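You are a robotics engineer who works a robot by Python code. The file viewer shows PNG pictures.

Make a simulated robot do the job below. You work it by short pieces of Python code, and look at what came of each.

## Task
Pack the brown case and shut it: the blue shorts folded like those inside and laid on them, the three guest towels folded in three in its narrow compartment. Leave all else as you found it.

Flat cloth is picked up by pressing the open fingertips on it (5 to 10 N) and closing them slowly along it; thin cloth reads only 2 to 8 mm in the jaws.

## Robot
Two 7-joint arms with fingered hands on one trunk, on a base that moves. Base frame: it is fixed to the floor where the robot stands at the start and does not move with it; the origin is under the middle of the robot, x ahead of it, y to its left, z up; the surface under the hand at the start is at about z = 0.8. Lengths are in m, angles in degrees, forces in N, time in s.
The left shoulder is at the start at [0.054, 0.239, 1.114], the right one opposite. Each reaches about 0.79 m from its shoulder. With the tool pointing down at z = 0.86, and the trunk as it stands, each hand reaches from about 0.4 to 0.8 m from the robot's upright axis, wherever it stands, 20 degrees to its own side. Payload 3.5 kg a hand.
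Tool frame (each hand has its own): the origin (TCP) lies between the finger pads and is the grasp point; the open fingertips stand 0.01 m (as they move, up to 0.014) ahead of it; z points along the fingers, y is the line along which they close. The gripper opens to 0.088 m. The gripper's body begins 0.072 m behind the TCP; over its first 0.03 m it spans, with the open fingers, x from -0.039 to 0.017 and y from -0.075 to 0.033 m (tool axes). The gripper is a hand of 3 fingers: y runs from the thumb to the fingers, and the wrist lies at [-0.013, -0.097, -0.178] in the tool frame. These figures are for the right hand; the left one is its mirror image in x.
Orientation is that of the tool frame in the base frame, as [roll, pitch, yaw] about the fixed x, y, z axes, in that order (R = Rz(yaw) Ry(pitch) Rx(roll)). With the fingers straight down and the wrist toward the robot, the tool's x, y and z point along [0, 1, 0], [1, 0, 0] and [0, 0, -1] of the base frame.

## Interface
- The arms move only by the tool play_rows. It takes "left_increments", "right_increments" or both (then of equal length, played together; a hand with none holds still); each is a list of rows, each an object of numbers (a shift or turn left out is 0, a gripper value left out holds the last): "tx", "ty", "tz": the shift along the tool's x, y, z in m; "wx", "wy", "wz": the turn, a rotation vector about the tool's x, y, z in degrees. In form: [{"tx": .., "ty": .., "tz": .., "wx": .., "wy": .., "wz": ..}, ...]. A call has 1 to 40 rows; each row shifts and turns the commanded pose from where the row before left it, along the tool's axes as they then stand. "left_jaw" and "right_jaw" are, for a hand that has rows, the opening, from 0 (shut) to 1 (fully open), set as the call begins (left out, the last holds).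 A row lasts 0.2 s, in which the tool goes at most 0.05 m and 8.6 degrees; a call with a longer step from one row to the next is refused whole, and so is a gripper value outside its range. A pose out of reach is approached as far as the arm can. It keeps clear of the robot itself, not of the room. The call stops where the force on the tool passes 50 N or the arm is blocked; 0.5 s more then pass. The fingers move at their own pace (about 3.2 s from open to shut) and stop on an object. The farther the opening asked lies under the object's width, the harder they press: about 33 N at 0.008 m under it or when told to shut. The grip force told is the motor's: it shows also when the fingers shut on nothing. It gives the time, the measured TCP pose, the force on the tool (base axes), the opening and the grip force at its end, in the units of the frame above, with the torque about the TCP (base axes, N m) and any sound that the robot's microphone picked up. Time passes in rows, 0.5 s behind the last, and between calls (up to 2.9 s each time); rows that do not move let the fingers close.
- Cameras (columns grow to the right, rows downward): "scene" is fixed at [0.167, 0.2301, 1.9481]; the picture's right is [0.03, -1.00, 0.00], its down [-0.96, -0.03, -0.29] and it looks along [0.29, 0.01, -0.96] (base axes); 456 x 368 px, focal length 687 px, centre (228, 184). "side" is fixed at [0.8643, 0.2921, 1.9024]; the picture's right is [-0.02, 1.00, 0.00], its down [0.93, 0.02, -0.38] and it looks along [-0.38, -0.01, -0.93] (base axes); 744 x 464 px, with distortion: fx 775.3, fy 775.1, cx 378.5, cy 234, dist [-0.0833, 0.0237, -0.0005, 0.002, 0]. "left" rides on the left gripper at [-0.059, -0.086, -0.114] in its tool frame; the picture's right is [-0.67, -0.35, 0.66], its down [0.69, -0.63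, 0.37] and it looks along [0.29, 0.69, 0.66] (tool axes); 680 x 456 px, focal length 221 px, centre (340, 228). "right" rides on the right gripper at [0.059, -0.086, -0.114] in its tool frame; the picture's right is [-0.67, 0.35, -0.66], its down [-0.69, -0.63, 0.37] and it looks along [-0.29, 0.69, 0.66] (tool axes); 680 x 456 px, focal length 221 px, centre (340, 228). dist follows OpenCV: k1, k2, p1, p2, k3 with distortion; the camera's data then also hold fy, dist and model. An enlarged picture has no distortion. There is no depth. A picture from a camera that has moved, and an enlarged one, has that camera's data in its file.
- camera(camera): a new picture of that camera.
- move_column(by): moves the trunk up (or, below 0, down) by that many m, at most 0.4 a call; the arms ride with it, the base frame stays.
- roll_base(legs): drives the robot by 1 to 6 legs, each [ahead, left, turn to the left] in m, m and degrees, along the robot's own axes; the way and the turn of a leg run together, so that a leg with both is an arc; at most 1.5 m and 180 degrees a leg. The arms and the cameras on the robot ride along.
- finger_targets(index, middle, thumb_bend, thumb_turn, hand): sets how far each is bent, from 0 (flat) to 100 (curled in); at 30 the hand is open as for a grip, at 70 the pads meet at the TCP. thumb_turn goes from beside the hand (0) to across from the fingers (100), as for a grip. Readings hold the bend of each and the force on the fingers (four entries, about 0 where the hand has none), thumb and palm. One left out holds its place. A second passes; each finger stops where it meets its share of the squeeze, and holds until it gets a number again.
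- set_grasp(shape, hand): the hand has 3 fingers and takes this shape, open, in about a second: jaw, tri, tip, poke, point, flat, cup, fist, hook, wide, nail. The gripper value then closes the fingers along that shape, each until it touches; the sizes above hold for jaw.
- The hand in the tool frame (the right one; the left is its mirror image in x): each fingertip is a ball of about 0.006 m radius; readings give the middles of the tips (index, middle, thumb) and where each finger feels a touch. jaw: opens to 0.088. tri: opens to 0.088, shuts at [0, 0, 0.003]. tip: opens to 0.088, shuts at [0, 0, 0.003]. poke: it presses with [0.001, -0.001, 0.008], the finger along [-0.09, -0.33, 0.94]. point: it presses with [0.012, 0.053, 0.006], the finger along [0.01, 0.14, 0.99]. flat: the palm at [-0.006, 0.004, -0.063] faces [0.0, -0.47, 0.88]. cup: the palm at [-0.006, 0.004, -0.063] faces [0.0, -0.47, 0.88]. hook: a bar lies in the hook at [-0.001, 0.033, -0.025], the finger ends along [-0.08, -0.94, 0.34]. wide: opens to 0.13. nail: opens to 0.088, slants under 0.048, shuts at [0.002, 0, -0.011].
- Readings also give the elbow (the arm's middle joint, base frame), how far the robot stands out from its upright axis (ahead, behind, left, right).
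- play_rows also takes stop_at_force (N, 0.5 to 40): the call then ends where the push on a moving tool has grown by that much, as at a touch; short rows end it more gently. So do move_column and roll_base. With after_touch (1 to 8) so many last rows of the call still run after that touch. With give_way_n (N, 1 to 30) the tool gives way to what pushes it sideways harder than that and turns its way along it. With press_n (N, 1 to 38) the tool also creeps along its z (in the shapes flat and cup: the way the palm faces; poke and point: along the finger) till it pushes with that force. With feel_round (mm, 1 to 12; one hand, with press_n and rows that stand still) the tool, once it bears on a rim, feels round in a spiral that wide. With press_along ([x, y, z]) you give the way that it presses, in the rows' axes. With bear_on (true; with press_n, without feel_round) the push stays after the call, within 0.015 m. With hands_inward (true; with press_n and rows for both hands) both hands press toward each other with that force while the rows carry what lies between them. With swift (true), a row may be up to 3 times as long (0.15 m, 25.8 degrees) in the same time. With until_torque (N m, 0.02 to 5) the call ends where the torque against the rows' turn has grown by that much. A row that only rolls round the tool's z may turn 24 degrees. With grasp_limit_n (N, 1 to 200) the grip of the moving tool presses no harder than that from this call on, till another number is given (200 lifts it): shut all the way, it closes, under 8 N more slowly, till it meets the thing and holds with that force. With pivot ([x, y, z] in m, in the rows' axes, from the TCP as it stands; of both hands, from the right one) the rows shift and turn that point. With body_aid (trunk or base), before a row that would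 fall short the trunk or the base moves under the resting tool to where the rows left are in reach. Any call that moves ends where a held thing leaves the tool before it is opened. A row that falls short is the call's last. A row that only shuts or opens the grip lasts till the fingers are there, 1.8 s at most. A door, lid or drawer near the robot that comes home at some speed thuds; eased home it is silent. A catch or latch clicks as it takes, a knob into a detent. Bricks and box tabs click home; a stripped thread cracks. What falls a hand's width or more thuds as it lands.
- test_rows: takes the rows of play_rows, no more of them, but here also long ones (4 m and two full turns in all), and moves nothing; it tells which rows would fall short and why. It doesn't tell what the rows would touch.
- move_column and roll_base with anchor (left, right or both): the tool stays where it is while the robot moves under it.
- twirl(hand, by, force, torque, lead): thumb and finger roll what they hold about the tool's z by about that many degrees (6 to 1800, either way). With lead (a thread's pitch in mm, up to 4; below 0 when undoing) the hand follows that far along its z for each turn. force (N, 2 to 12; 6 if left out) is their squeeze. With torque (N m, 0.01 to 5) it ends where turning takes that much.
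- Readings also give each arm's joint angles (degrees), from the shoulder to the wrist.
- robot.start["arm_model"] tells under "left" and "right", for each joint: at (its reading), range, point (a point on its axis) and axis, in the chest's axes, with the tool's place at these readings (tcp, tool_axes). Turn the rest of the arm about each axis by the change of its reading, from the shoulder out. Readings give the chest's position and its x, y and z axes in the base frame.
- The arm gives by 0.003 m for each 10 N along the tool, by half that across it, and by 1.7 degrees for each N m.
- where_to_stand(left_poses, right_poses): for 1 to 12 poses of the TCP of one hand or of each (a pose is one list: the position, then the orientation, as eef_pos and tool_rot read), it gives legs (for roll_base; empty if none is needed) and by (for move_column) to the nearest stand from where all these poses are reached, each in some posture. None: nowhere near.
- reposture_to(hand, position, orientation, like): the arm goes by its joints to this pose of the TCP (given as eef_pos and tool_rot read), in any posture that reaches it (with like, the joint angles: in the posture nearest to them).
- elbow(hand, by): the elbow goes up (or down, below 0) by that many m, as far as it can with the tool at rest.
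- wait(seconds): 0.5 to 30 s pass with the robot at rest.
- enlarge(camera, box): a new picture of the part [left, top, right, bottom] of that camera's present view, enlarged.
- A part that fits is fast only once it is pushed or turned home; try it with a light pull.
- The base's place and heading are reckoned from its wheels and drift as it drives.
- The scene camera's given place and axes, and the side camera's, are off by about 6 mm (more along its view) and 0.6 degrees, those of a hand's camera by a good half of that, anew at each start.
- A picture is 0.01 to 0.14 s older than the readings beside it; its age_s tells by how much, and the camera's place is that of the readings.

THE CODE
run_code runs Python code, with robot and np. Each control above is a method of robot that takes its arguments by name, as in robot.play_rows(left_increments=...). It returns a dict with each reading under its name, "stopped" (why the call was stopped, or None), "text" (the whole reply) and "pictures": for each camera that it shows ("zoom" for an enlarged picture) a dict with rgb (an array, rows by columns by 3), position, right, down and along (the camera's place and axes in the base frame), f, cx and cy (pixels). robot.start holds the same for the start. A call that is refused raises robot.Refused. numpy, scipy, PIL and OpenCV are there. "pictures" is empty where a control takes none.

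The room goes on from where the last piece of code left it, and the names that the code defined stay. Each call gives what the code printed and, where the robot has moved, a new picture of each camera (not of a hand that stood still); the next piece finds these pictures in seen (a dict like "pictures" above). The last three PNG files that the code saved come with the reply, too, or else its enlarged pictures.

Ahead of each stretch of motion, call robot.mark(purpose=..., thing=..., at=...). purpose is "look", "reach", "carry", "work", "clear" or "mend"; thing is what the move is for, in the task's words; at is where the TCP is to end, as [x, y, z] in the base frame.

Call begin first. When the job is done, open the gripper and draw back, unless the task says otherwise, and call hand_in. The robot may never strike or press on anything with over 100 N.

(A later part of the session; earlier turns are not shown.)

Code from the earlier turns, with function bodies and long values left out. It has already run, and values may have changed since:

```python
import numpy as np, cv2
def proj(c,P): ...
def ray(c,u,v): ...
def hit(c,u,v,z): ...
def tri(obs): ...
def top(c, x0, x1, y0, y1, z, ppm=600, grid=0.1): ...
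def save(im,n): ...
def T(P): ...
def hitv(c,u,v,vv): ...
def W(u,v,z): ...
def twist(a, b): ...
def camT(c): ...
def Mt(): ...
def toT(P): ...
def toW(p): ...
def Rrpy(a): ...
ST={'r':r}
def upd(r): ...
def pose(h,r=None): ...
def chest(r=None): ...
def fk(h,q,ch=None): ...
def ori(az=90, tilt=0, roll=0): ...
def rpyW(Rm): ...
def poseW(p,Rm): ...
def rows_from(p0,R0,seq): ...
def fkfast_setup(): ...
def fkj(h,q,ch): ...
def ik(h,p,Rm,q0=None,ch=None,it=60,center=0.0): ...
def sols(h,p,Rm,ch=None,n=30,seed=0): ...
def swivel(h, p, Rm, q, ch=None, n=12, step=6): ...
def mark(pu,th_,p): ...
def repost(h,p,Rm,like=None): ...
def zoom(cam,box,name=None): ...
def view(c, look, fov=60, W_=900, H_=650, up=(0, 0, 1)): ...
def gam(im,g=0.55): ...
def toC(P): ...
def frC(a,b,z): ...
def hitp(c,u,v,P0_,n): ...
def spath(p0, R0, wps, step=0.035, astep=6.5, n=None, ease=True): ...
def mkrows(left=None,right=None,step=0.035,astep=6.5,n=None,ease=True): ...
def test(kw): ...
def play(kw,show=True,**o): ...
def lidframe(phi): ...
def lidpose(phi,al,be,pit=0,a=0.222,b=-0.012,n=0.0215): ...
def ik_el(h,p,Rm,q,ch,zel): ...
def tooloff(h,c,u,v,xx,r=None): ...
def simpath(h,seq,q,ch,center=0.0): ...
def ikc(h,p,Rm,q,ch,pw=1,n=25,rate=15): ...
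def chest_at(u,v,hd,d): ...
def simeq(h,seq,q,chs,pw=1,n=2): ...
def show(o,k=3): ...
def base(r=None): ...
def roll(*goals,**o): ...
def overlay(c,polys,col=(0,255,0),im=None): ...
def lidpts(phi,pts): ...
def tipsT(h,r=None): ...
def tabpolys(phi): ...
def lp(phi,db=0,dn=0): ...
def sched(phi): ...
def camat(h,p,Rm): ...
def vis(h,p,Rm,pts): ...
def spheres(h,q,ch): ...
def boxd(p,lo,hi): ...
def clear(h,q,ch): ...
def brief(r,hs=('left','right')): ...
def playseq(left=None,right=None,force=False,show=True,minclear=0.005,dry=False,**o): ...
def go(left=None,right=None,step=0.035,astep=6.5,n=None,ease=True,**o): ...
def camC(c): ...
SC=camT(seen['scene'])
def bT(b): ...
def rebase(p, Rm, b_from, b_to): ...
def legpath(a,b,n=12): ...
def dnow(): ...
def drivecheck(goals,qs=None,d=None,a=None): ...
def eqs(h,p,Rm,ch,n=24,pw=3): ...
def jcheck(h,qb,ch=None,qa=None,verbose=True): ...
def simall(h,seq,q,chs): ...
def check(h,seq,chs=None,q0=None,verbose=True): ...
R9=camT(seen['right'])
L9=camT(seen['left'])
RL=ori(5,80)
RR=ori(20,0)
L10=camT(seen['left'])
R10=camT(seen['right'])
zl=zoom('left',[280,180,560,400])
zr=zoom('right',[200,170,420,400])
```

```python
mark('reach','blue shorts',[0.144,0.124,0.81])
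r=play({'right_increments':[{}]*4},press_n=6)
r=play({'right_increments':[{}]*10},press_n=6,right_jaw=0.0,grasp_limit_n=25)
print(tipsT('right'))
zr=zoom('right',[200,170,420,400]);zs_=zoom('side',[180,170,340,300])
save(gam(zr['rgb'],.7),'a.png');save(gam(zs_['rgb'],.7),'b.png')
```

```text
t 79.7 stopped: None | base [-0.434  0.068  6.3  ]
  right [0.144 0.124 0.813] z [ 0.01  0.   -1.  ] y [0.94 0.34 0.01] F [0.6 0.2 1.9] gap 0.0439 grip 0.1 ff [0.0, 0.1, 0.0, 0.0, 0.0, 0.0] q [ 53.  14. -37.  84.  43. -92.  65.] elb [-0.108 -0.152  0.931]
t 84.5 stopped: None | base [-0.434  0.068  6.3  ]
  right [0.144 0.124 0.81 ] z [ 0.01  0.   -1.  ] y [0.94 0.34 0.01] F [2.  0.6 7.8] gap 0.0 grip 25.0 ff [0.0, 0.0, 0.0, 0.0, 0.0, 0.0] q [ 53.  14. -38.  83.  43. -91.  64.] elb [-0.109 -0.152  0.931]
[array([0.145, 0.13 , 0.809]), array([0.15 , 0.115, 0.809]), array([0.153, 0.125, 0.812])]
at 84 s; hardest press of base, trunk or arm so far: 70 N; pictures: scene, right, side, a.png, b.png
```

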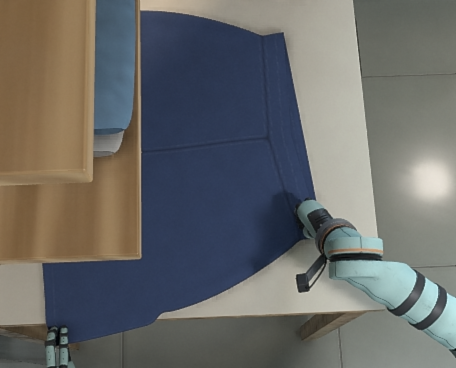

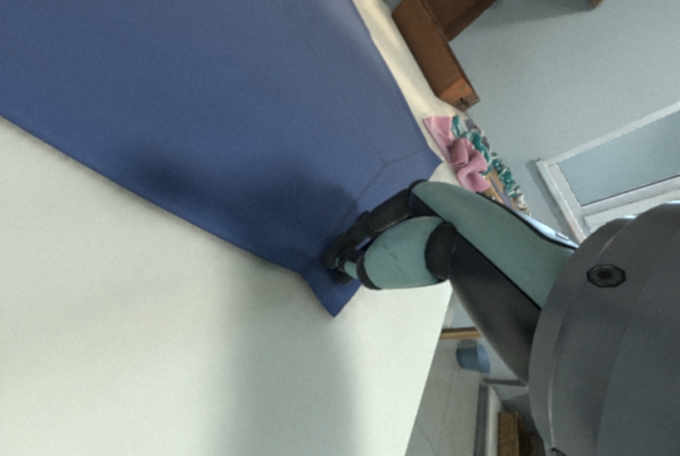

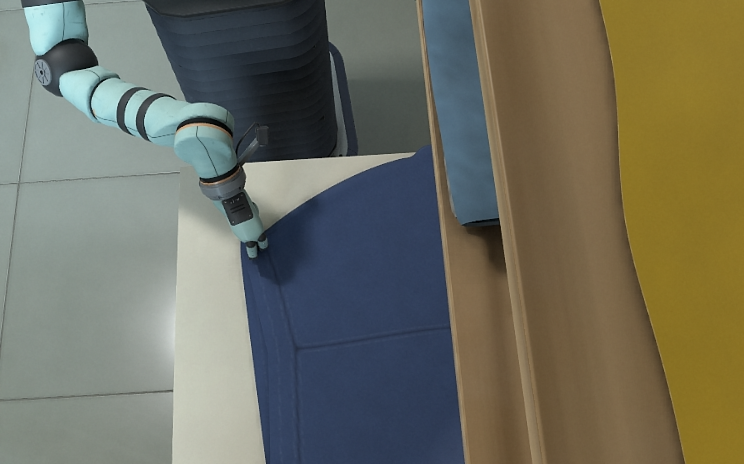

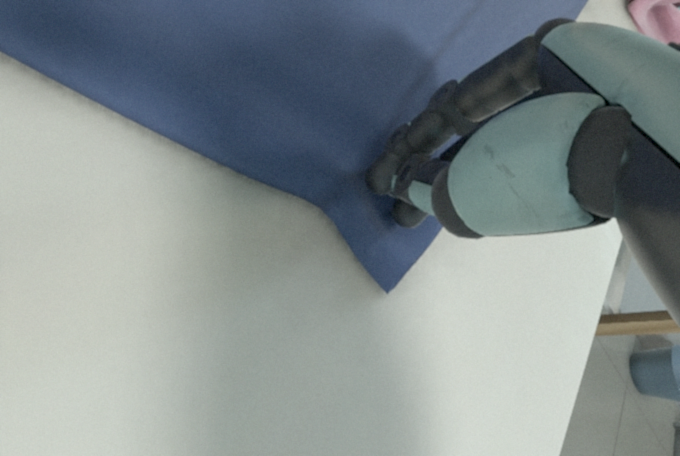

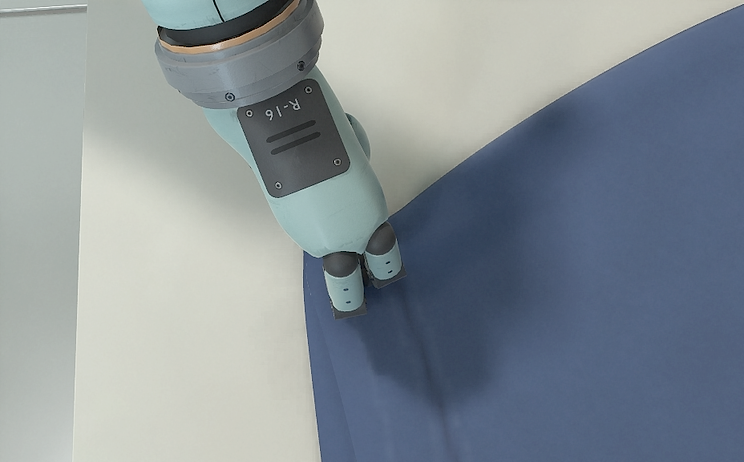

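```python
pl_,Rl_=pose('left');pr_,Rr_=pose('right')
print(r['right_fingertips'],r['left_fingertips'],r['right_bend'],r['left_bend'])
mark('work','blue shorts',pr_+[0.005,0,0.04])
r=go(left=[(pl_+[0.003,0,0.045],RL)],right=[(pr_+[0.005,0,0.04],RR)],step=0.012)
```

```text
[[0.005, 0.0028, 0.0019], [-0.0099, 0.0019, 0.0013], [-0.0021, 0.008, -0.0017]] [[-0.005, 0.0017, 0.0033], [0.0106, 0.0011, 0.0036], [-0.0005, -0.0085, 0.0033]] [71.0, 72.0, 70.0, 100.0] [70.0, 71.0, 70.0, 100.0]
CHECK left 5 (0.044, 'palm-table', 1, 3) q [ -2.   9.  27.  90. -39.  50.  32.] elb [-0.44  0.37  0.84] elbz [0.88, 0.85, 0.83, 0.84] err [0.0, 0.0, 0.0, 0.0]
CHECK right 5 (0.055, 'palm-table', 0, 0) q [ 58.  16. -37.  84.  50. -97.  68.] elb [-0.09 -0.15  0.95] elbz [0.93, 0.99, 0.95, 0.95] err [0.0, 0.0, 0.0, 0.0]
t 85.9 stopped: None | base [-0.434  0.068  6.3  ]
  left [-0.016  0.535  0.845] z [ 0.98  0.09 -0.17] y [0.17 0.01 0.99] F [ 2.9 -2.2 -1. ] gap 0.0 grip 25.4 ff [0.1, 0.0, 0.0, 0.0, 0.1, 0.0] q [ -1.   6.  30.  91. -45.  51.  35.] elb [-0.434  0.356  0.832]
  right [0.15  0.124 0.849] z [-0. -0. -1.] y [ 0.94  0.34 -0.01] F [-0.3  0.5 -1.5] gap 0.0 grip 3.1 ff [0.0, 0.0, 0.0, 0.0, 0.1, 0.0] q [ 56.  14. -34.  85.  48. -98.  66.] elb [-0.098 -0.146  0.944]
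at 86 s; hardest press of base, trunk or arm so far: 70 N; pictures: scene, right, left, side
```

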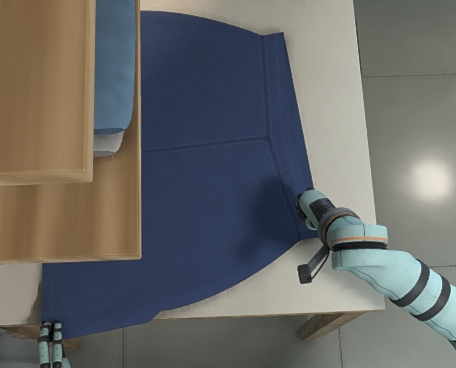

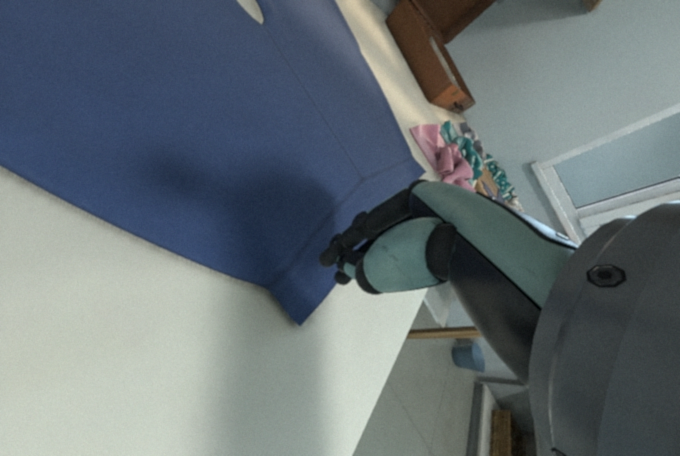

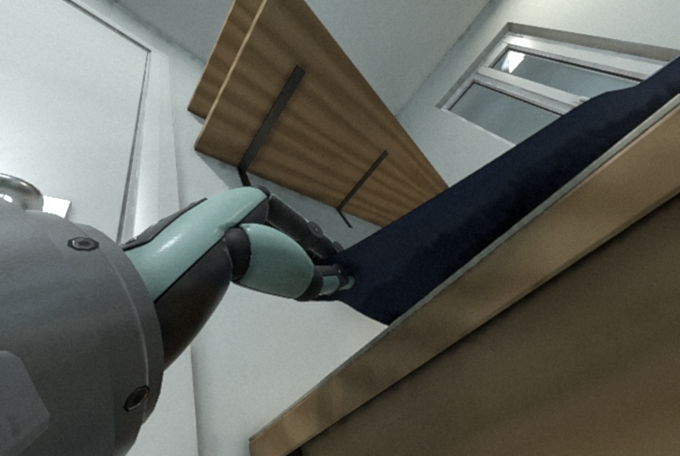

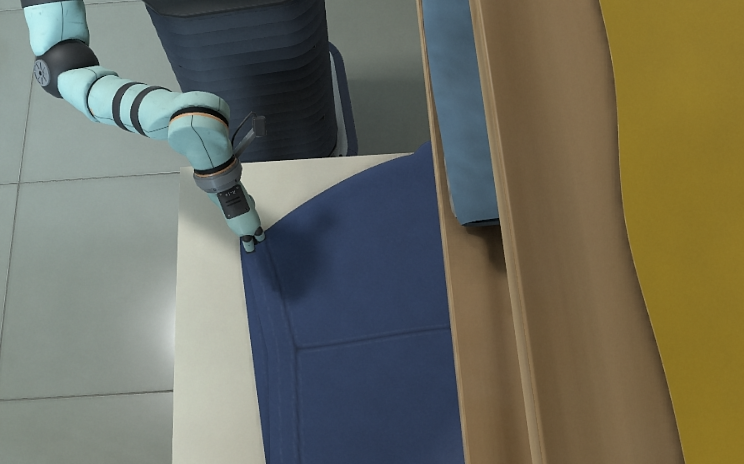

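```python
R11=camT(seen['right'])
wc=hit(R11,301,326,0.808);wc2=hit(R11,268,287,0.808);print(wc,wc2)
RR=ori(15,0)
thumb=wc2+np.array([0.012,-0.008,0]);pg=thumb+RR[:,1]*0.05;pg[2]=0.816;print(pg)
mark('mend','blue shorts',pg)
r=go(right=[(pg+[0,0,0.025],RR),(pg+[0,0,0.012],RR)],n=14,right_jaw=1.0)
r=go(right=[(pg,RR)],step=0.006,stop_at_force=6)
r=play({'right_increments':[{}]*10},press_n=8)
print(tipsT('right'))
```

```text
[0.131 0.098 0.808] [0.125 0.135 0.808]
[0.185 0.14  0.816]
CHECK right 14 (0.067, 'palm-table', 13, 0) q [ 64.  13. -43.  69.  47. -86.  70.] elb [-0.07 -0.13  0.98] elbz [0.94, 1.0, 0.96, 0.98] err [0.0, 0.0, 0.0, 0.0]
t 89.3 stopped: None | base [-0.434  0.068  6.3  ]
  right [0.186 0.141 0.828] z [ 0.  0. -1.] y [0.97 0.26 0.  ] F [ 0.7 -0.7  2.6] gap 0.0861 grip 0.1 ff [0.0, 0.1, 0.1, 0.0, 0.0, 0.0] q [ 62.  12. -39.  70.  44. -88.  68.] elb [-0.082 -0.123  0.969]
CHECK right 3 (0.055, 'palm-table', 2, 3) q [ 63.  12. -42.  68.  44. -85.  68.] elb [-0.08 -0.12  0.97] elbz [0.94, 0.99, 0.97, 0.97] err [0.0, 0.0, 0.0, 0.0]
t 90.3 stopped: None | base [-0.434  0.068  6.3  ]
  right [0.185 0.14  0.816] z [ 0.  0. -1.] y [0.97 0.26 0.  ] F [-0.1 -0.8  3. ] gap 0.0861 grip 0.0 ff [0.0, 0.1, 0.0, 0.0, 0.0, 0.0] q [ 62.  11. -40.  69.  43. -86.  68.] elb [-0.084 -0.123  0.966]
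t 92.5 stopped: None | base [-0.434  0.068  6.3  ]
  right [0.185 0.14  0.811] z [ 0.01 -0.   -1.  ] y [0.97 0.25 0.01] F [-0.  -0.5  8. ] gap 0.0859 grip 0.1 ff [0.0, 0.0, 0.0, 0.0, 0.0, 0.0] q [ 61.  11. -40.  68.  42. -85.  68.] elb [-0.086 -0.123  0.964]
[array([0.231, 0.157, 0.809]), array([0.235, 0.144, 0.809]), array([0.137, 0.127, 0.81 ])]
at 93 s; hardest press of base, trunk or arm so far: 70 N; pictures: scene, right, side
```

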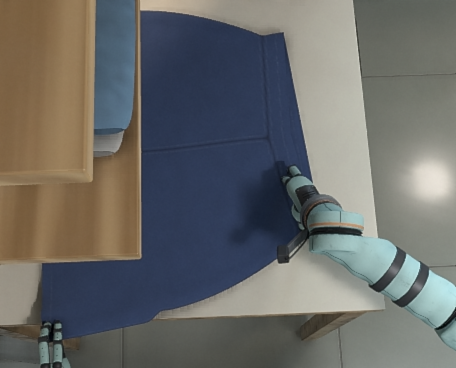

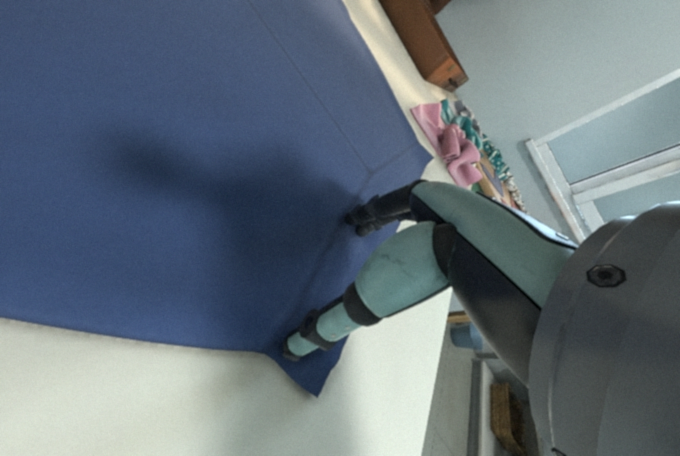

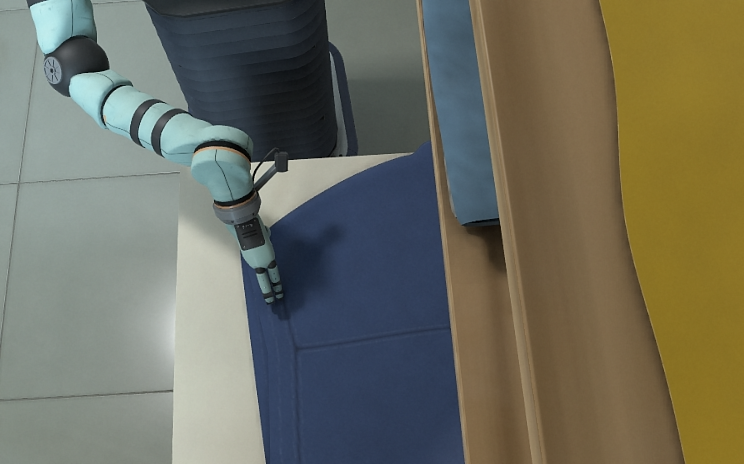

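```python
r=play({'right_increments':[{}]*2+[{'ty':0.002}]*8},press_n=10,right_jaw=0.45)
print(tipsT('right'))
zr=zoom('right',[200,170,420,400]);save(gam(zr['rgb'],.7),'a.png')
```

```text
t 96.4 stopped: None | base [-0.434  0.068  6.3  ]
  right [0.199 0.145 0.812] z [-0.  0. -1.] y [ 0.97  0.26 -0.  ] F [-4.4 -0.9 11.7] gap 0.0231 grip 0.5 ff [0.0, 0.0, 0.1, 0.1, 0.0, 0.0] q [ 64.  10. -40.  62.  42. -81.  64.] elb [-0.08  -0.11   0.976]
[array([0.208, 0.153, 0.809]), array([0.224, 0.142, 0.81 ]), array([0.182, 0.142, 0.81 ])]
at 96 s; hardest press of base, trunk or arm so far: 70 N; pictures: scene, right, side, a.png
```

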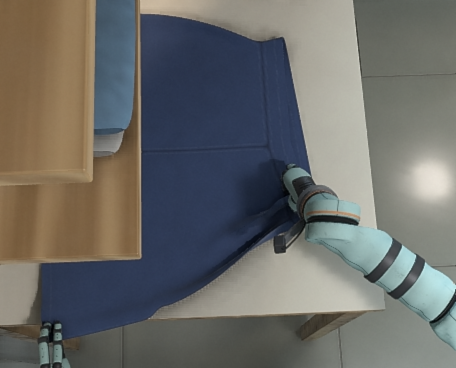

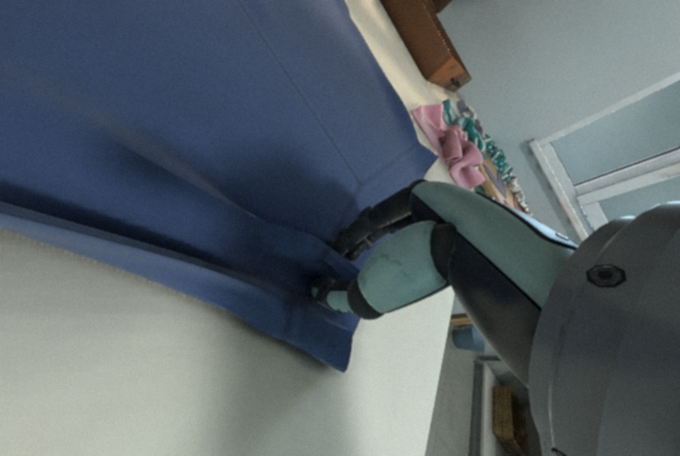

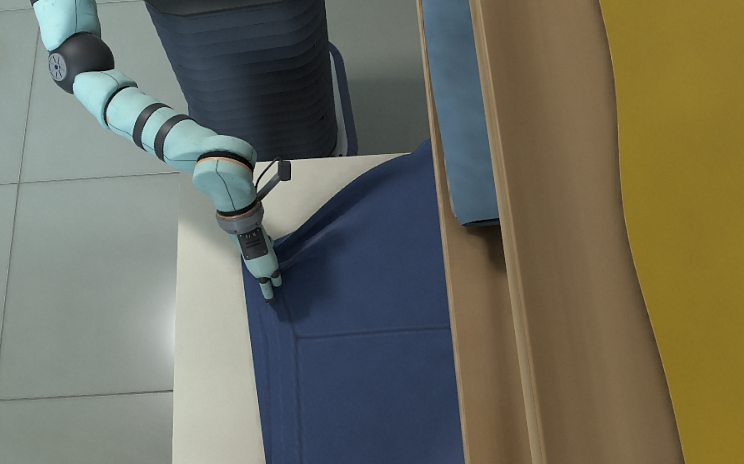

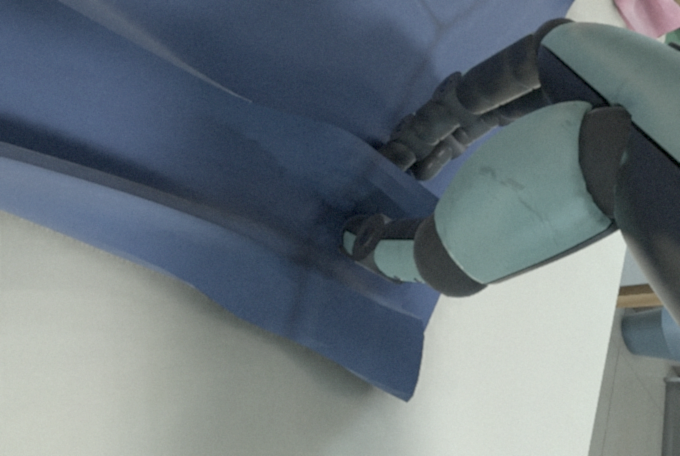

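```python
r=play({'right_increments':[{'ty':0.0015}]*4},press_n=8,right_jaw=0.0)
print(r['right_fingertips'])
pl_,Rl_=pose('left');pr_,Rr_=pose('right')
mark('work','blue shorts',pr_+[0.0,0,0.06])
r=go(left=[(pl_+[0.015,0.002,0.06],ori(5,72))],right=[(pr_+[0.0,0,0.06],RR)],step=0.015)
print(r['right_fingertips'])
```

```text
t 97.7 stopped: None | base [-0.434  0.069  6.3  ]
  right [0.205 0.146 0.81 ] z [ 0.  0. -1.] y [0.97 0.26 0.  ] F [-2.4 -0.1  7.6] gap 0.0099 grip 25.3 ff [0.1, 0.1, 0.1, 0.0, 0.0, 0.0] q [ 65.  10. -40.  60.  42. -79.  64.] elb [-0.078 -0.106  0.979]
[[0.0048, 0.0058, 0.0021], [-0.0089, 0.0118, 0.0002], [0.0006, -0.0053, -0.0001]]
CHECK left 5 (0.051, 'palm-table', 0, 0) q [ -5.  18.  22. 106. -42.  23.  57.] elb [-0.46  0.41  0.85] elbz [0.89, 0.86, 0.85, 0.85] err [0.0, 0.0, 0.0, 0.0]
CHECK right 5 (0.058, 'palm-table', 0, 0) q [ 70.  12. -39.  64.  49. -89.  67.] elb [-0.06 -0.11  1.  ] elbz [0.97, 1.03, 1.0, 1.0] err [0.0, 0.0, 0.0, 0.0]
t 100.0 stopped: None | base [-0.434  0.068  6.3  ]
  left [-0.002  0.537  0.905] z [ 0.95  0.08 -0.31] y [0.31 0.03 0.95] F [ 2.4 -0.4 -3.1] gap 0.0 grip 25.0 ff [0.0, 0.0, 0.0, 0.1, 0.0, 0.0] q [ -6.  17.  23. 107. -45.  24.  59.] elb [-0.462  0.405  0.848]
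  right [0.206 0.146 0.867] z [-0. -0. -1.] y [ 0.96  0.26 -0.  ] F [ 0.2  1.  -1.7] gap 0.0034 grip 25.3 ff [0.0, 0.0, 0.1, 0.0, 0.0, 0.0] q [ 68.  11. -36.  66.  47. -90.  65.] elb [-0.069 -0.109  0.993]
[[0.0066, 0.0046, 0.0035], [-0.0086, 0.0111, 0.0015], [-0.0012, -0.0038, 0.0008]]
at 100 s; hardest press of base, trunk or arm so far: 70 N; pictures: scene, right, left, side
```

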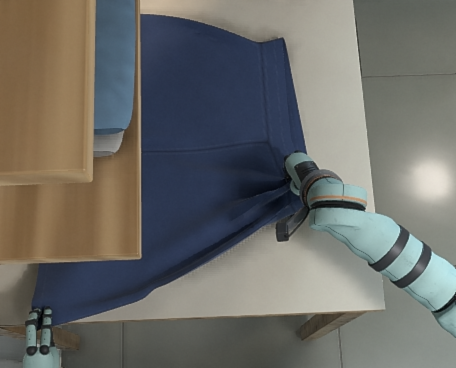

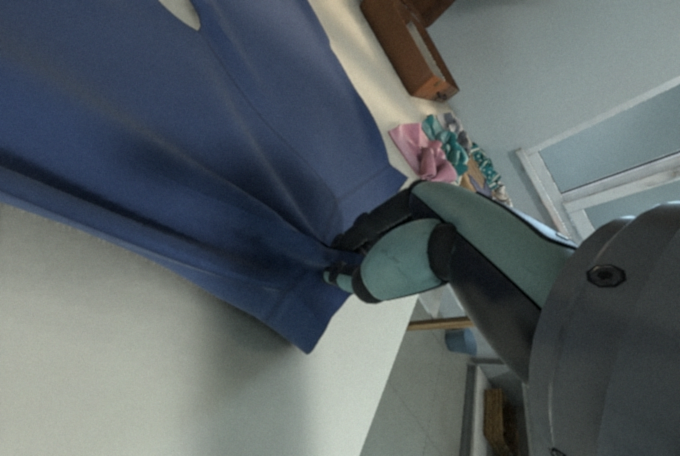

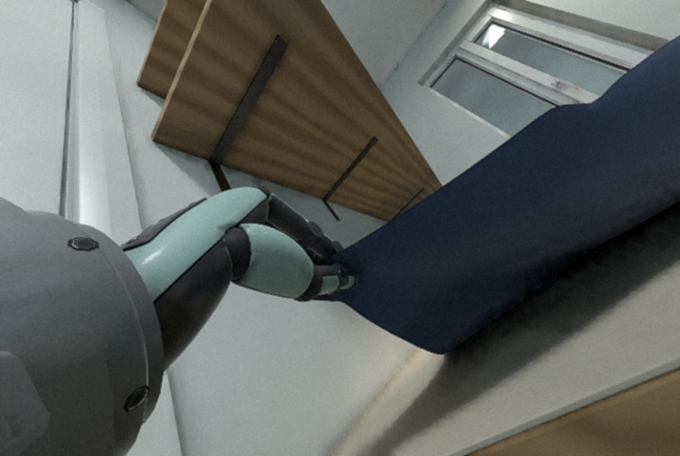

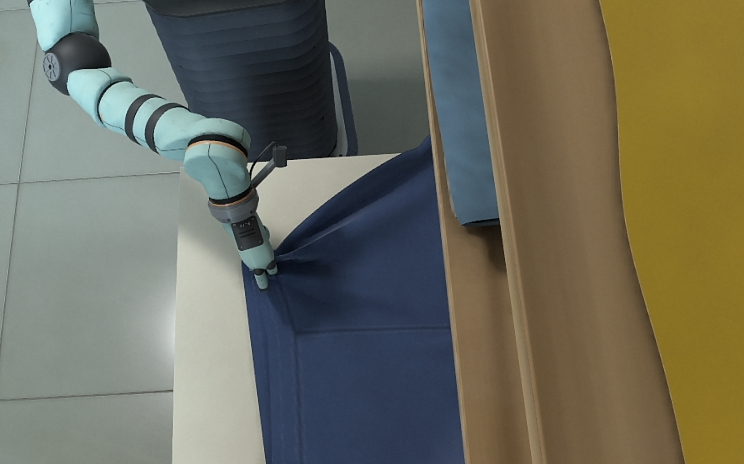

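```python
pl_,Rl_=pose('left');pr_,Rr_=pose('right')
mark('mend','blue shorts',[0.187,0.141,0.811])
r=go(left=[(pl_+[-0.012,-0.002,-0.04],RL)],right=[(np.array([0.208,0.146,0.812]),RR)],step=0.015)
r=play({'right_increments':[{}]*2+[{'ty':-0.0013}]*15},press_n=5,right_jaw=1.0)
R2_=ori(112,0)
r=go(right=[(pose('right')[0]+[-0.005,0,0.035],ori(25,0)),(np.array([0.132,0.148,0.85]),R2_)],right_jaw=0.85)
```

```text
CHECK left 5 (0.055, 'palm-table', 4, 0) q [ -2.   9.  28.  94. -42.  46.  37.] elb [-0.44  0.37  0.83] elbz [0.88, 0.85, 0.83, 0.83] err [0.0, 0.0, 0.0, 0.0]
CHECK right 5 (0.051, 'palm-table', 4, 0) q [ 67.  10. -42.  58.  43. -78.  64.] elb [-0.07 -0.11  0.99] elbz [0.95, 1.0, 0.98, 0.99] err [0.0, 0.0, 0.0, 0.0]
t 101.6 stopped: None | base [-0.434  0.068  6.3  ]
  left [-0.014  0.535  0.866] z [ 0.98  0.09 -0.18] y [0.18 0.01 0.98] F [ 4.2 -1.3 -0.5] gap 0.0 grip 25.5 ff [0.0, 0.0, 0.0, 0.0, 0.0, 0.0] q [ -2.   8.  29.  95. -44.  46.  39.] elb [-0.44   0.363  0.834]
  right [0.207 0.146 0.813] z [ 0. -0. -1.] y [0.97 0.26 0.  ] F [-0.7  1.3  3.2] gap 0.0032 grip 24.8 ff [0.1, 0.0, 0.1, 0.0, 0.0, 0.0] q [ 65.   9. -39.  60.  42. -80.  63.] elb [-0.078 -0.105  0.979]
t 106.0 stopped: None | base [-0.434  0.068  6.3  ]
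  right [0.189 0.141 0.812] z [ 0.01  0.   -1.  ] y [0.97 0.26 0.01] F [5.  1.5 5.1] gap 0.088 grip 0.1 ff [0.1, 0.1, 0.0, 0.0, 0.1, 0.0] q [ 61.  10. -39.  67.  41. -84.  66.] elb [-0.087 -0.119  0.963]
CHECK right 18 (0.066, 'palm-table', 0, 3) q [  74.   12.  -35.   44.  111. -100.  -42.] elb [-0.05 -0.1   1.03] elbz [1.01, 1.02, 1.02, 1.03] err [0.0, 0.0, 0.0, 0.0]
t 110.3 stopped: None | base [-0.434  0.068  6.3  ]
  right [0.132 0.148 0.848] z [-0.01 -0.   -1.  ] y [-0.37  0.93  0.  ] F [2.3 0.5 1.9] gap 0.0762 grip 0.1 ff [0.0, 0.0, 0.1, 0.0, 0.0, 0.0] q [  73.   11.  -31.   45.  108. -103.  -41.] elb [-0.057 -0.103  1.02 ]
at 110 s; hardest press of base, trunk or arm so far: 70 N; pictures: scene, right, left, side
```

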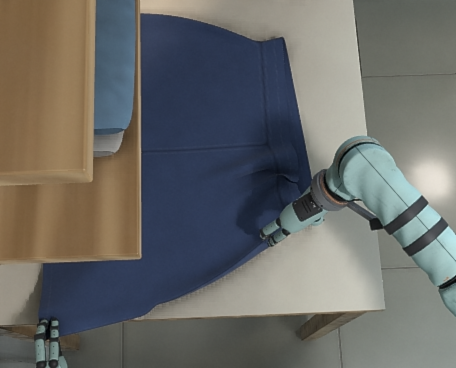

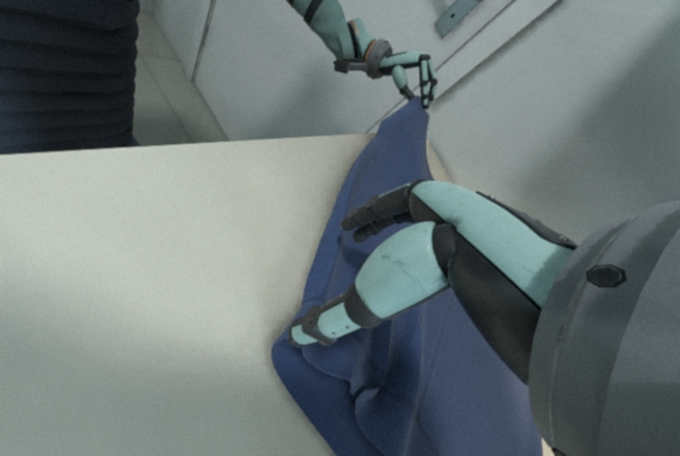

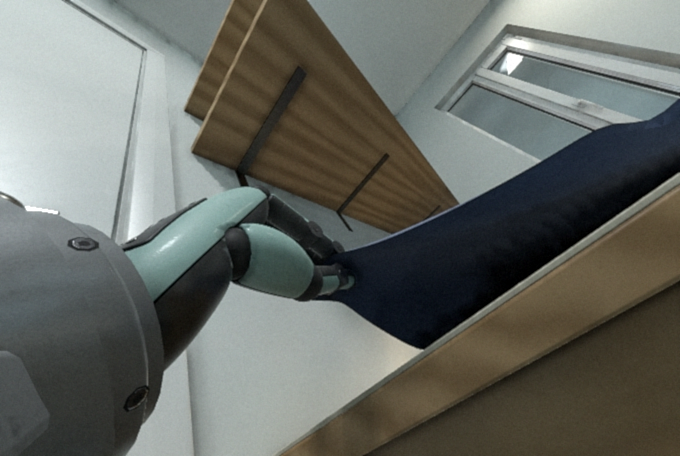

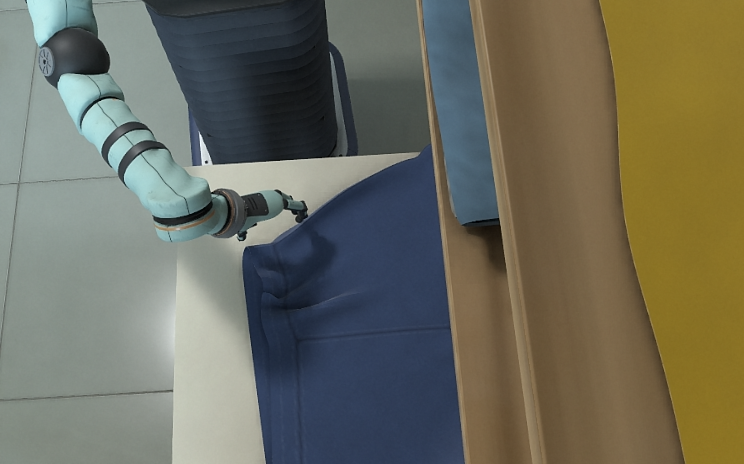

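```python
R12=camT(seen['right'])
zr=zoom('right',[220,200,480,456]);save(gam(zr['rgb'],.6),'a.png')
zs_=zoom('side',[220,170,400,350]);save(gam(zs_['rgb'],.6),'b.png')
save(gam(np.hstack([top(zr,0.03,0.3,0.05,0.3,0.808,ppm=2000,grid=0.02),top(zs_,0.03,0.3,0.05,0.3,0.808,ppm=2000,grid=0.02)]),.6),'c.png')
```

```text
at 110 s; hardest press of base, trunk or arm so far: 70 N; pictures: a.png, b.png, c.png
```

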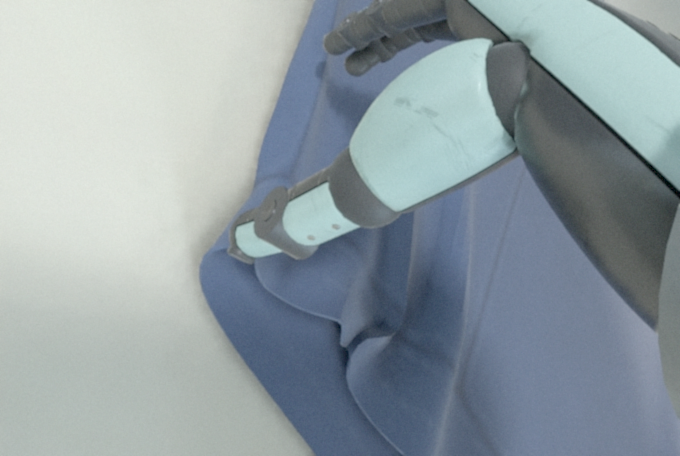

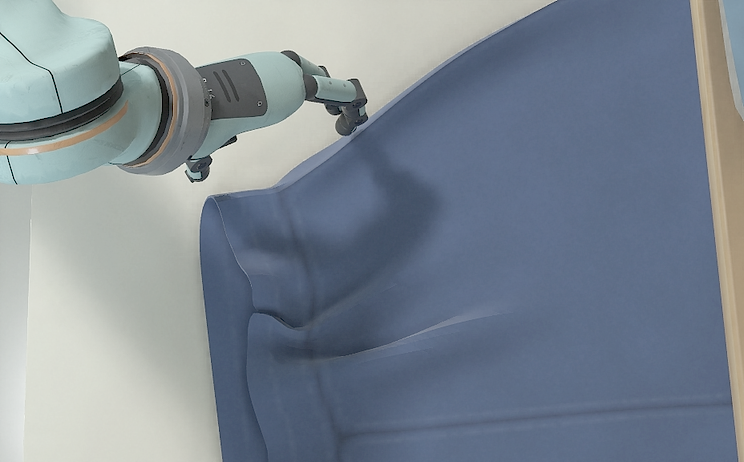

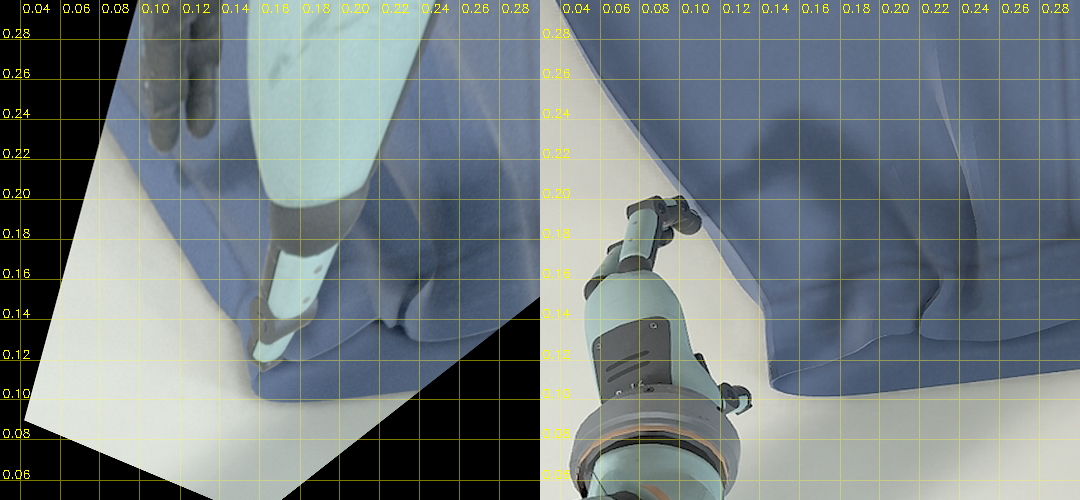

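```python
R2_=ori(114,0);pg=np.array([0.149,0.151,0.815])
mark('mend','blue shorts',pg)
r=go(right=[(pg+[0,0,0.02],R2_),(pg,R2_)],step=0.012,stop_at_force=6)
r=play({'right_increments':[{}]*9},press_n=9)
zr=zoom('right',[220,200,480,456]);save(gam(zr['rgb'],.6),'a.png')
r=play({'right_increments':[{'ty':0.0012}]*14},press_n=9,right_jaw=0.0)
print(r['right_fingertips'])
zr=zoom('right',[220,200,480,456]);save(gam(zr['rgb'],.6),'b.png')
```

```text
CHECK right 4 (0.054, 'palm-table', 3, 0) q [ 84.   2. -27.  11. 104. -96. -65.] elb [-0.06 -0.04  1.07] elbz [1.07, 1.07, 1.07, 1.07] err [0.002, 0.002, 0.002, 0.002]
t 112.4 stopped: None | base [-0.434  0.068  6.3  ]
  right [0.149 0.151 0.815] z [ 0.  0. -1.] y [-0.41  0.91  0.  ] F [ 2.2 -0.5  2. ] gap 0.0762 grip 0.1 ff [0.0, 0.0, 0.0, 0.0, 0.0, 0.1] q [ 84.   2. -28.  11. 106. -96. -65.] elb [-0.059 -0.043  1.068]
t 113.2 stopped: None | base [-0.434  0.068  6.3  ]
  right [0.149 0.151 0.811] z [ 0.  0. -1.] y [-0.41  0.91  0.  ] F [ 2.2 -0.2  5.4] gap 0.076 grip 0.2 ff [0.0, 0.0, 0.1, 0.0, 0.0, 0.0] q [ 83.   2. -28.  11. 106. -96. -66.] elb [-0.059 -0.044  1.065]
  > right hand out of reach, approached as far as the arm can: row 3 (row 3: the arm is stretched; short by 0.0 m and 0.0 degrees)
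t 116.5 stopped: None | base [-0.434  0.069  6.3  ]
  right [0.139 0.167 0.811] z [-0.  0. -1.] y [-0.41  0.91  0.01] F [-1.2  0.6  9.5] gap 0.0244 grip 0.1 ff [0.0, 0.0, 0.1, 0.0, 0.0, 0.0] q [ 84.   1. -28.  12. 105. -94. -64.] elb [-0.063 -0.036  1.064]
[[0.0045, 0.0191, 0.0039], [-0.0091, 0.0168, 0.0024], [-0.0001, -0.02, 0.0028]]
at 117 s; hardest press of base, trunk or arm so far: 70 N; pictures: scene, right, side, a.png, b.png
```

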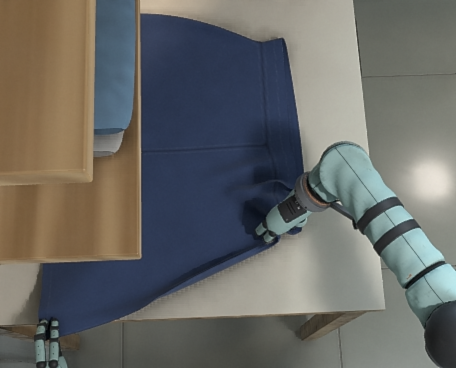

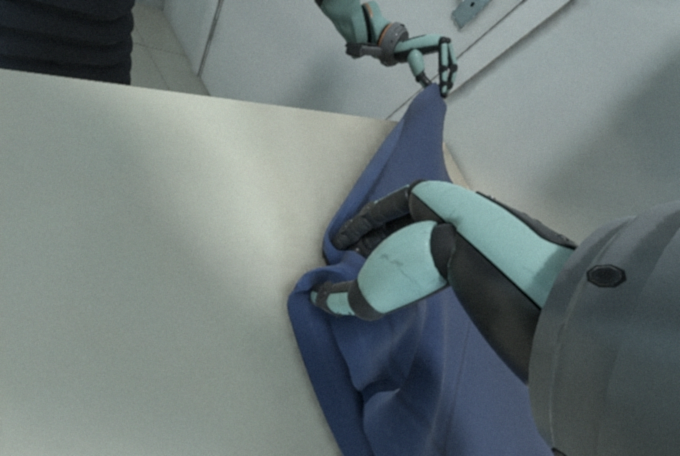

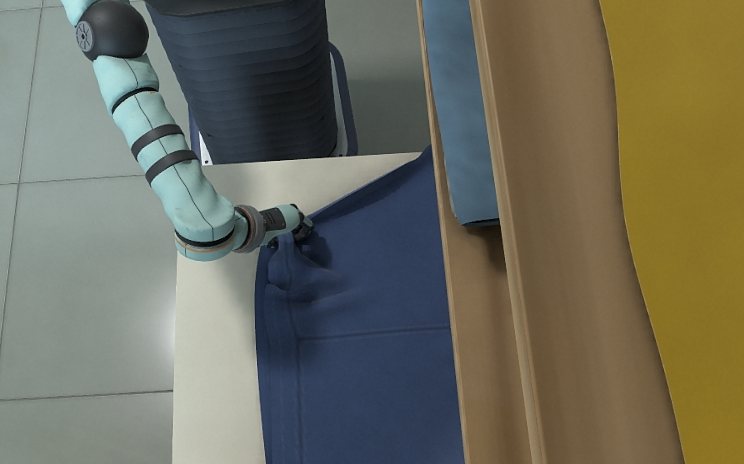

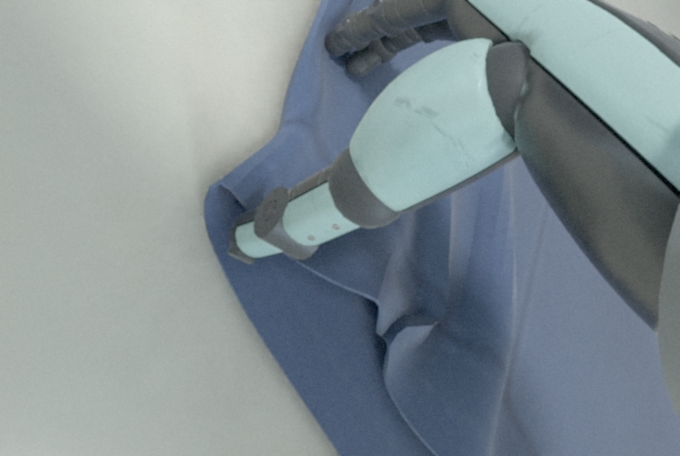

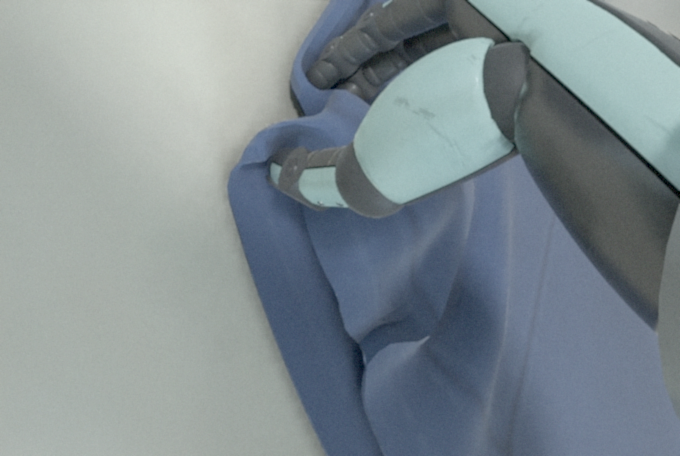

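```python
r=play({'right_increments':[{}]*3},right_jaw=0.0)
pl_,Rl_=pose('left');pr_,Rr_=pose('right')
mark('work','blue shorts',[0.15,0.185,0.885])
r=go(left=[(np.array([0.04,0.545,0.96]),ori(5,62))],right=[(pr_+[0,0.002,0.03],Rr_),(np.array([0.165,0.19,0.89]),ori(95,5))],step=0.02)
print(r['right_fingertips'])
```

```text
t 119.3 stopped: None | base [-0.434  0.068  6.3  ]
  right [0.139 0.167 0.811] z [ 0.  0. -1.] y [-0.41  0.91  0.  ] F [-1.8  3.6  9. ] gap 0.0082 grip 25.3 ff [0.1, 0.1, 0.1, 0.0, 0.0, 0.0] q [ 85.   0. -32.   9. 109. -94. -66.] elb [-0.064 -0.03   1.069]
CHECK left 7 (0.059, 'palm-table', 0, 0) q [ -4.  46.  10. 113. -28.  -9.  80.] elb [-0.45  0.53  0.92] elbz [0.9, 0.91, 0.93, 0.92] err [0.0, 0.0, 0.0, 0.0]
CHECK right 7 (0.059, 'palm-table', 0, 0) q [ 79.   8. -28.  38. 101. -89. -35.] elb [-0.05 -0.08  1.05] elbz [1.03, 1.04, 1.11, 1.05] err [0.0, 0.0, 0.01, 0.0]
t 121.3 stopped: None | base [-0.434  0.068  6.3  ]
  left [0.04  0.546 0.96 ] z [ 0.88  0.08 -0.47] y [0.46 0.04 0.88] F [ 2.9 -1.3 -1.3] gap 0.0 grip 24.8 ff [0.0, 0.0, 0.1, 0.0, 0.1, 0.1] q [ -4.  46.  10. 114. -30.  -9.  82.] elb [-0.451  0.531  0.926]
  right [0.165 0.188 0.888] z [-0.01  0.08 -1.  ] y [-0.08  0.99  0.08] F [-1.6 -1.1 -0.4] gap 0.0076 grip 25.3 ff [0.0, 0.1, 0.0, 0.0, 0.1, 0.1] q [ 79.  11. -36.  41. 107. -86. -34.] elb [-0.048 -0.091  1.049]
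[[0.0032, 0.0095, 0.0021], [-0.0079, 0.0087, 0.0043], [-0.0001, -0.0021, -0.0005]]
at 121 s; hardest press of base, trunk or arm so far: 70 N; pictures: scene, right, left, side
```

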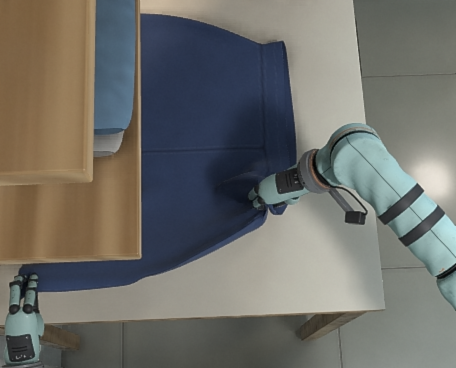

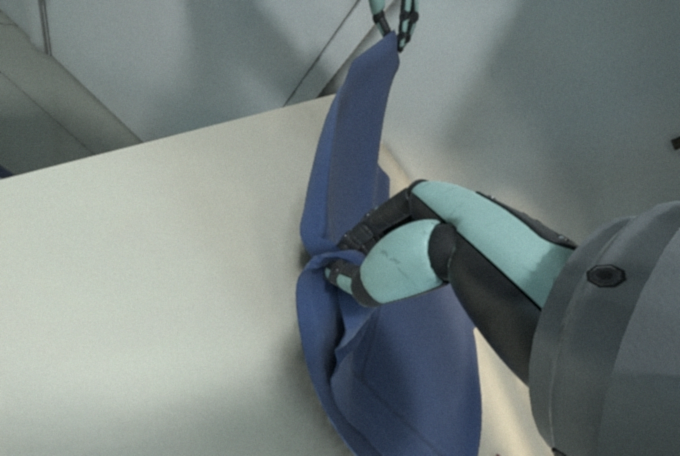

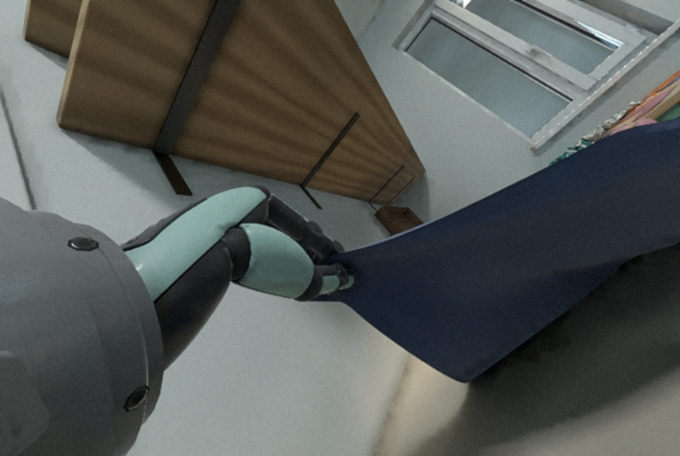

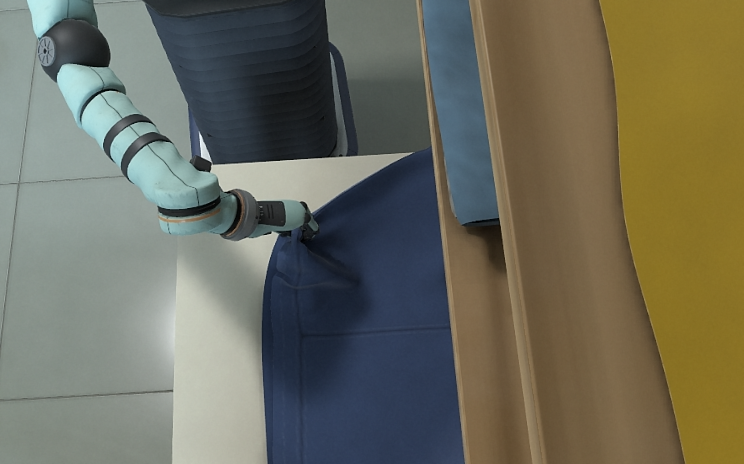

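```python
SC=camT(seen['scene']);print('right waist',hit(SC,284,41,0.81),hit(SC,261,43,0.81),hit(SC,215,23,0.805),hit(SC,142,14,0.805),'seam',hit(SC,264,148,0.805),hit(SC,142,152,0.805))
TL=np.array([0.562,0.622,0.83]);TR=np.array([0.505,0.225,0.84])
ql=np.array(ST['r']['left_joint angles']);qr=np.array(ST['r']['right_joint angles'])
for stand in [(-0.23,0.2,0,-0.1),(-0.23,0.2,6,-0.1),(-0.23,0.24,6,-0.12),(-0.23,0.24,12,-0.12),(-0.23,0.2,6,-0.15)]:
    ch=chest_at(*stand);o=[]
    for tl in (15,25,35,45):
        q,e,ea,pts=ikc('left',TL,ori(10,tl),ql,ch,3);o.append((tl,round(e,3),int(q[3]),round(pts[3][2],2),round(clear('left',q,ch)[0],2)))
    o2=[]
    for az,tl in ((90,0),(70,10),(55,10),(55,20)):
        q,e,ea,pts=ikc('right',TR,ori(az,tl),qr,ch,3);o2.append((az,tl,round(e,3),int(q[3]),round(pts[3][2],2)))
    print(stand,'\n  L',np.array(o).tolist(),'\n  R',np.array(o2).tolist())
```

```text
right waist [0.498 0.145 0.81 ] [0.495 0.187 0.81 ] [0.544 0.271 0.805] [0.569 0.407 0.805] seam [0.291 0.194 0.805] [0.294 0.41  0.805]
(-0.23, 0.2, 0, -0.1) 
  L [[15.0, 0.0, 53.0, 0.93, 0.01], [25.0, 0.0, 63.0, 0.92, -0.01], [35.0, 0.0, 69.0, 0.88, -0.01], [45.0, 0.0, 71.0, 0.84, -0.06]] 
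  R [[90.0, 0.0, 0.035, 19.0, 1.0], [70.0, 10.0, 0.0, 25.0, 0.97], [55.0, 10.0, 0.0, 48.0, 0.93], [55.0, 20.0, 0.0, 58.0, 0.9]]
(-0.23, 0.2, 6, -0.1) 
  L [[15.0, 0.0, 41.0, 0.94, 0.04], [25.0, 0.0, 54.0, 0.92, 0.01], [35.0, 0.0, 61.0, 0.89, -0.01], [45.0, 0.0, 63.0, 0.85, -0.04]] 
  R [[90.0, 0.0, 0.015, 4.0, 1.03], [70.0, 10.0, 0.0, 47.0, 0.92], [55.0, 10.0, 0.0, 61.0, 0.92], [55.0, 20.0, 0.0, 69.0, 0.89]]
(-0.23, 0.24, 6, -0.12) 
  L [[15.0, 0.0, 54.0, 0.92, -0.01], [25.0, 0.0, 64.0, 0.89, -0.03], [35.0, 0.0, 70.0, 0.85, -0.04], [45.0, 0.0, 73.0, 0.82, -0.08]] 
  R [[90.0, 0.0, 0.0, 11.0, 1.0], [70.0, 10.0, 0.0, 56.0, 0.9], [55.0, 10.0, 0.0, 69.0, 0.9], [55.0, 20.0, 0.0, 75.0, 0.87]]
(-0.23, 0.24, 12, -0.12) 
  L [[15.0, 0.0, 39.0, 0.93, 0.01], [25.0, 0.0, 53.0, 0.9, -0.01], [35.0, 0.0, 61.0, 0.87, -0.02], [45.0, 0.0, 64.0, 0.83, -0.06]] 
  R [[90.0, 0.0, 0.0, 42.0, 0.93], [70.0, 10.0, 0.0, 67.0, 0.89], [55.0, 10.0, 0.0, 78.0, 0.89], [55.0, 20.0, 0.0, 83.0, 0.86]]
(-0.23, 0.2, 6, -0.15) 
  L [[15.0, 0.0, 55.0, 0.89, 0.0], [25.0, 0.0, 65.0, 0.88, -0.02], [35.0, 0.0, 72.0, 0.85, -0.05], [45.0, 0.0, 76.0, 0.8, -0.09]] 
  R [[90.0, 0.0, 0.0, 17.0, 0.97], [70.0, 10.0, 0.0, 58.0, 0.88], [55.0, 10.0, 0.0, 70.0, 0.88], [55.0, 20.0, 0.0, 77.0, 0.85]]
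at 121 s; hardest press of base, trunk or arm so far: 70 N; pictures: none, as the robot has not moved
```

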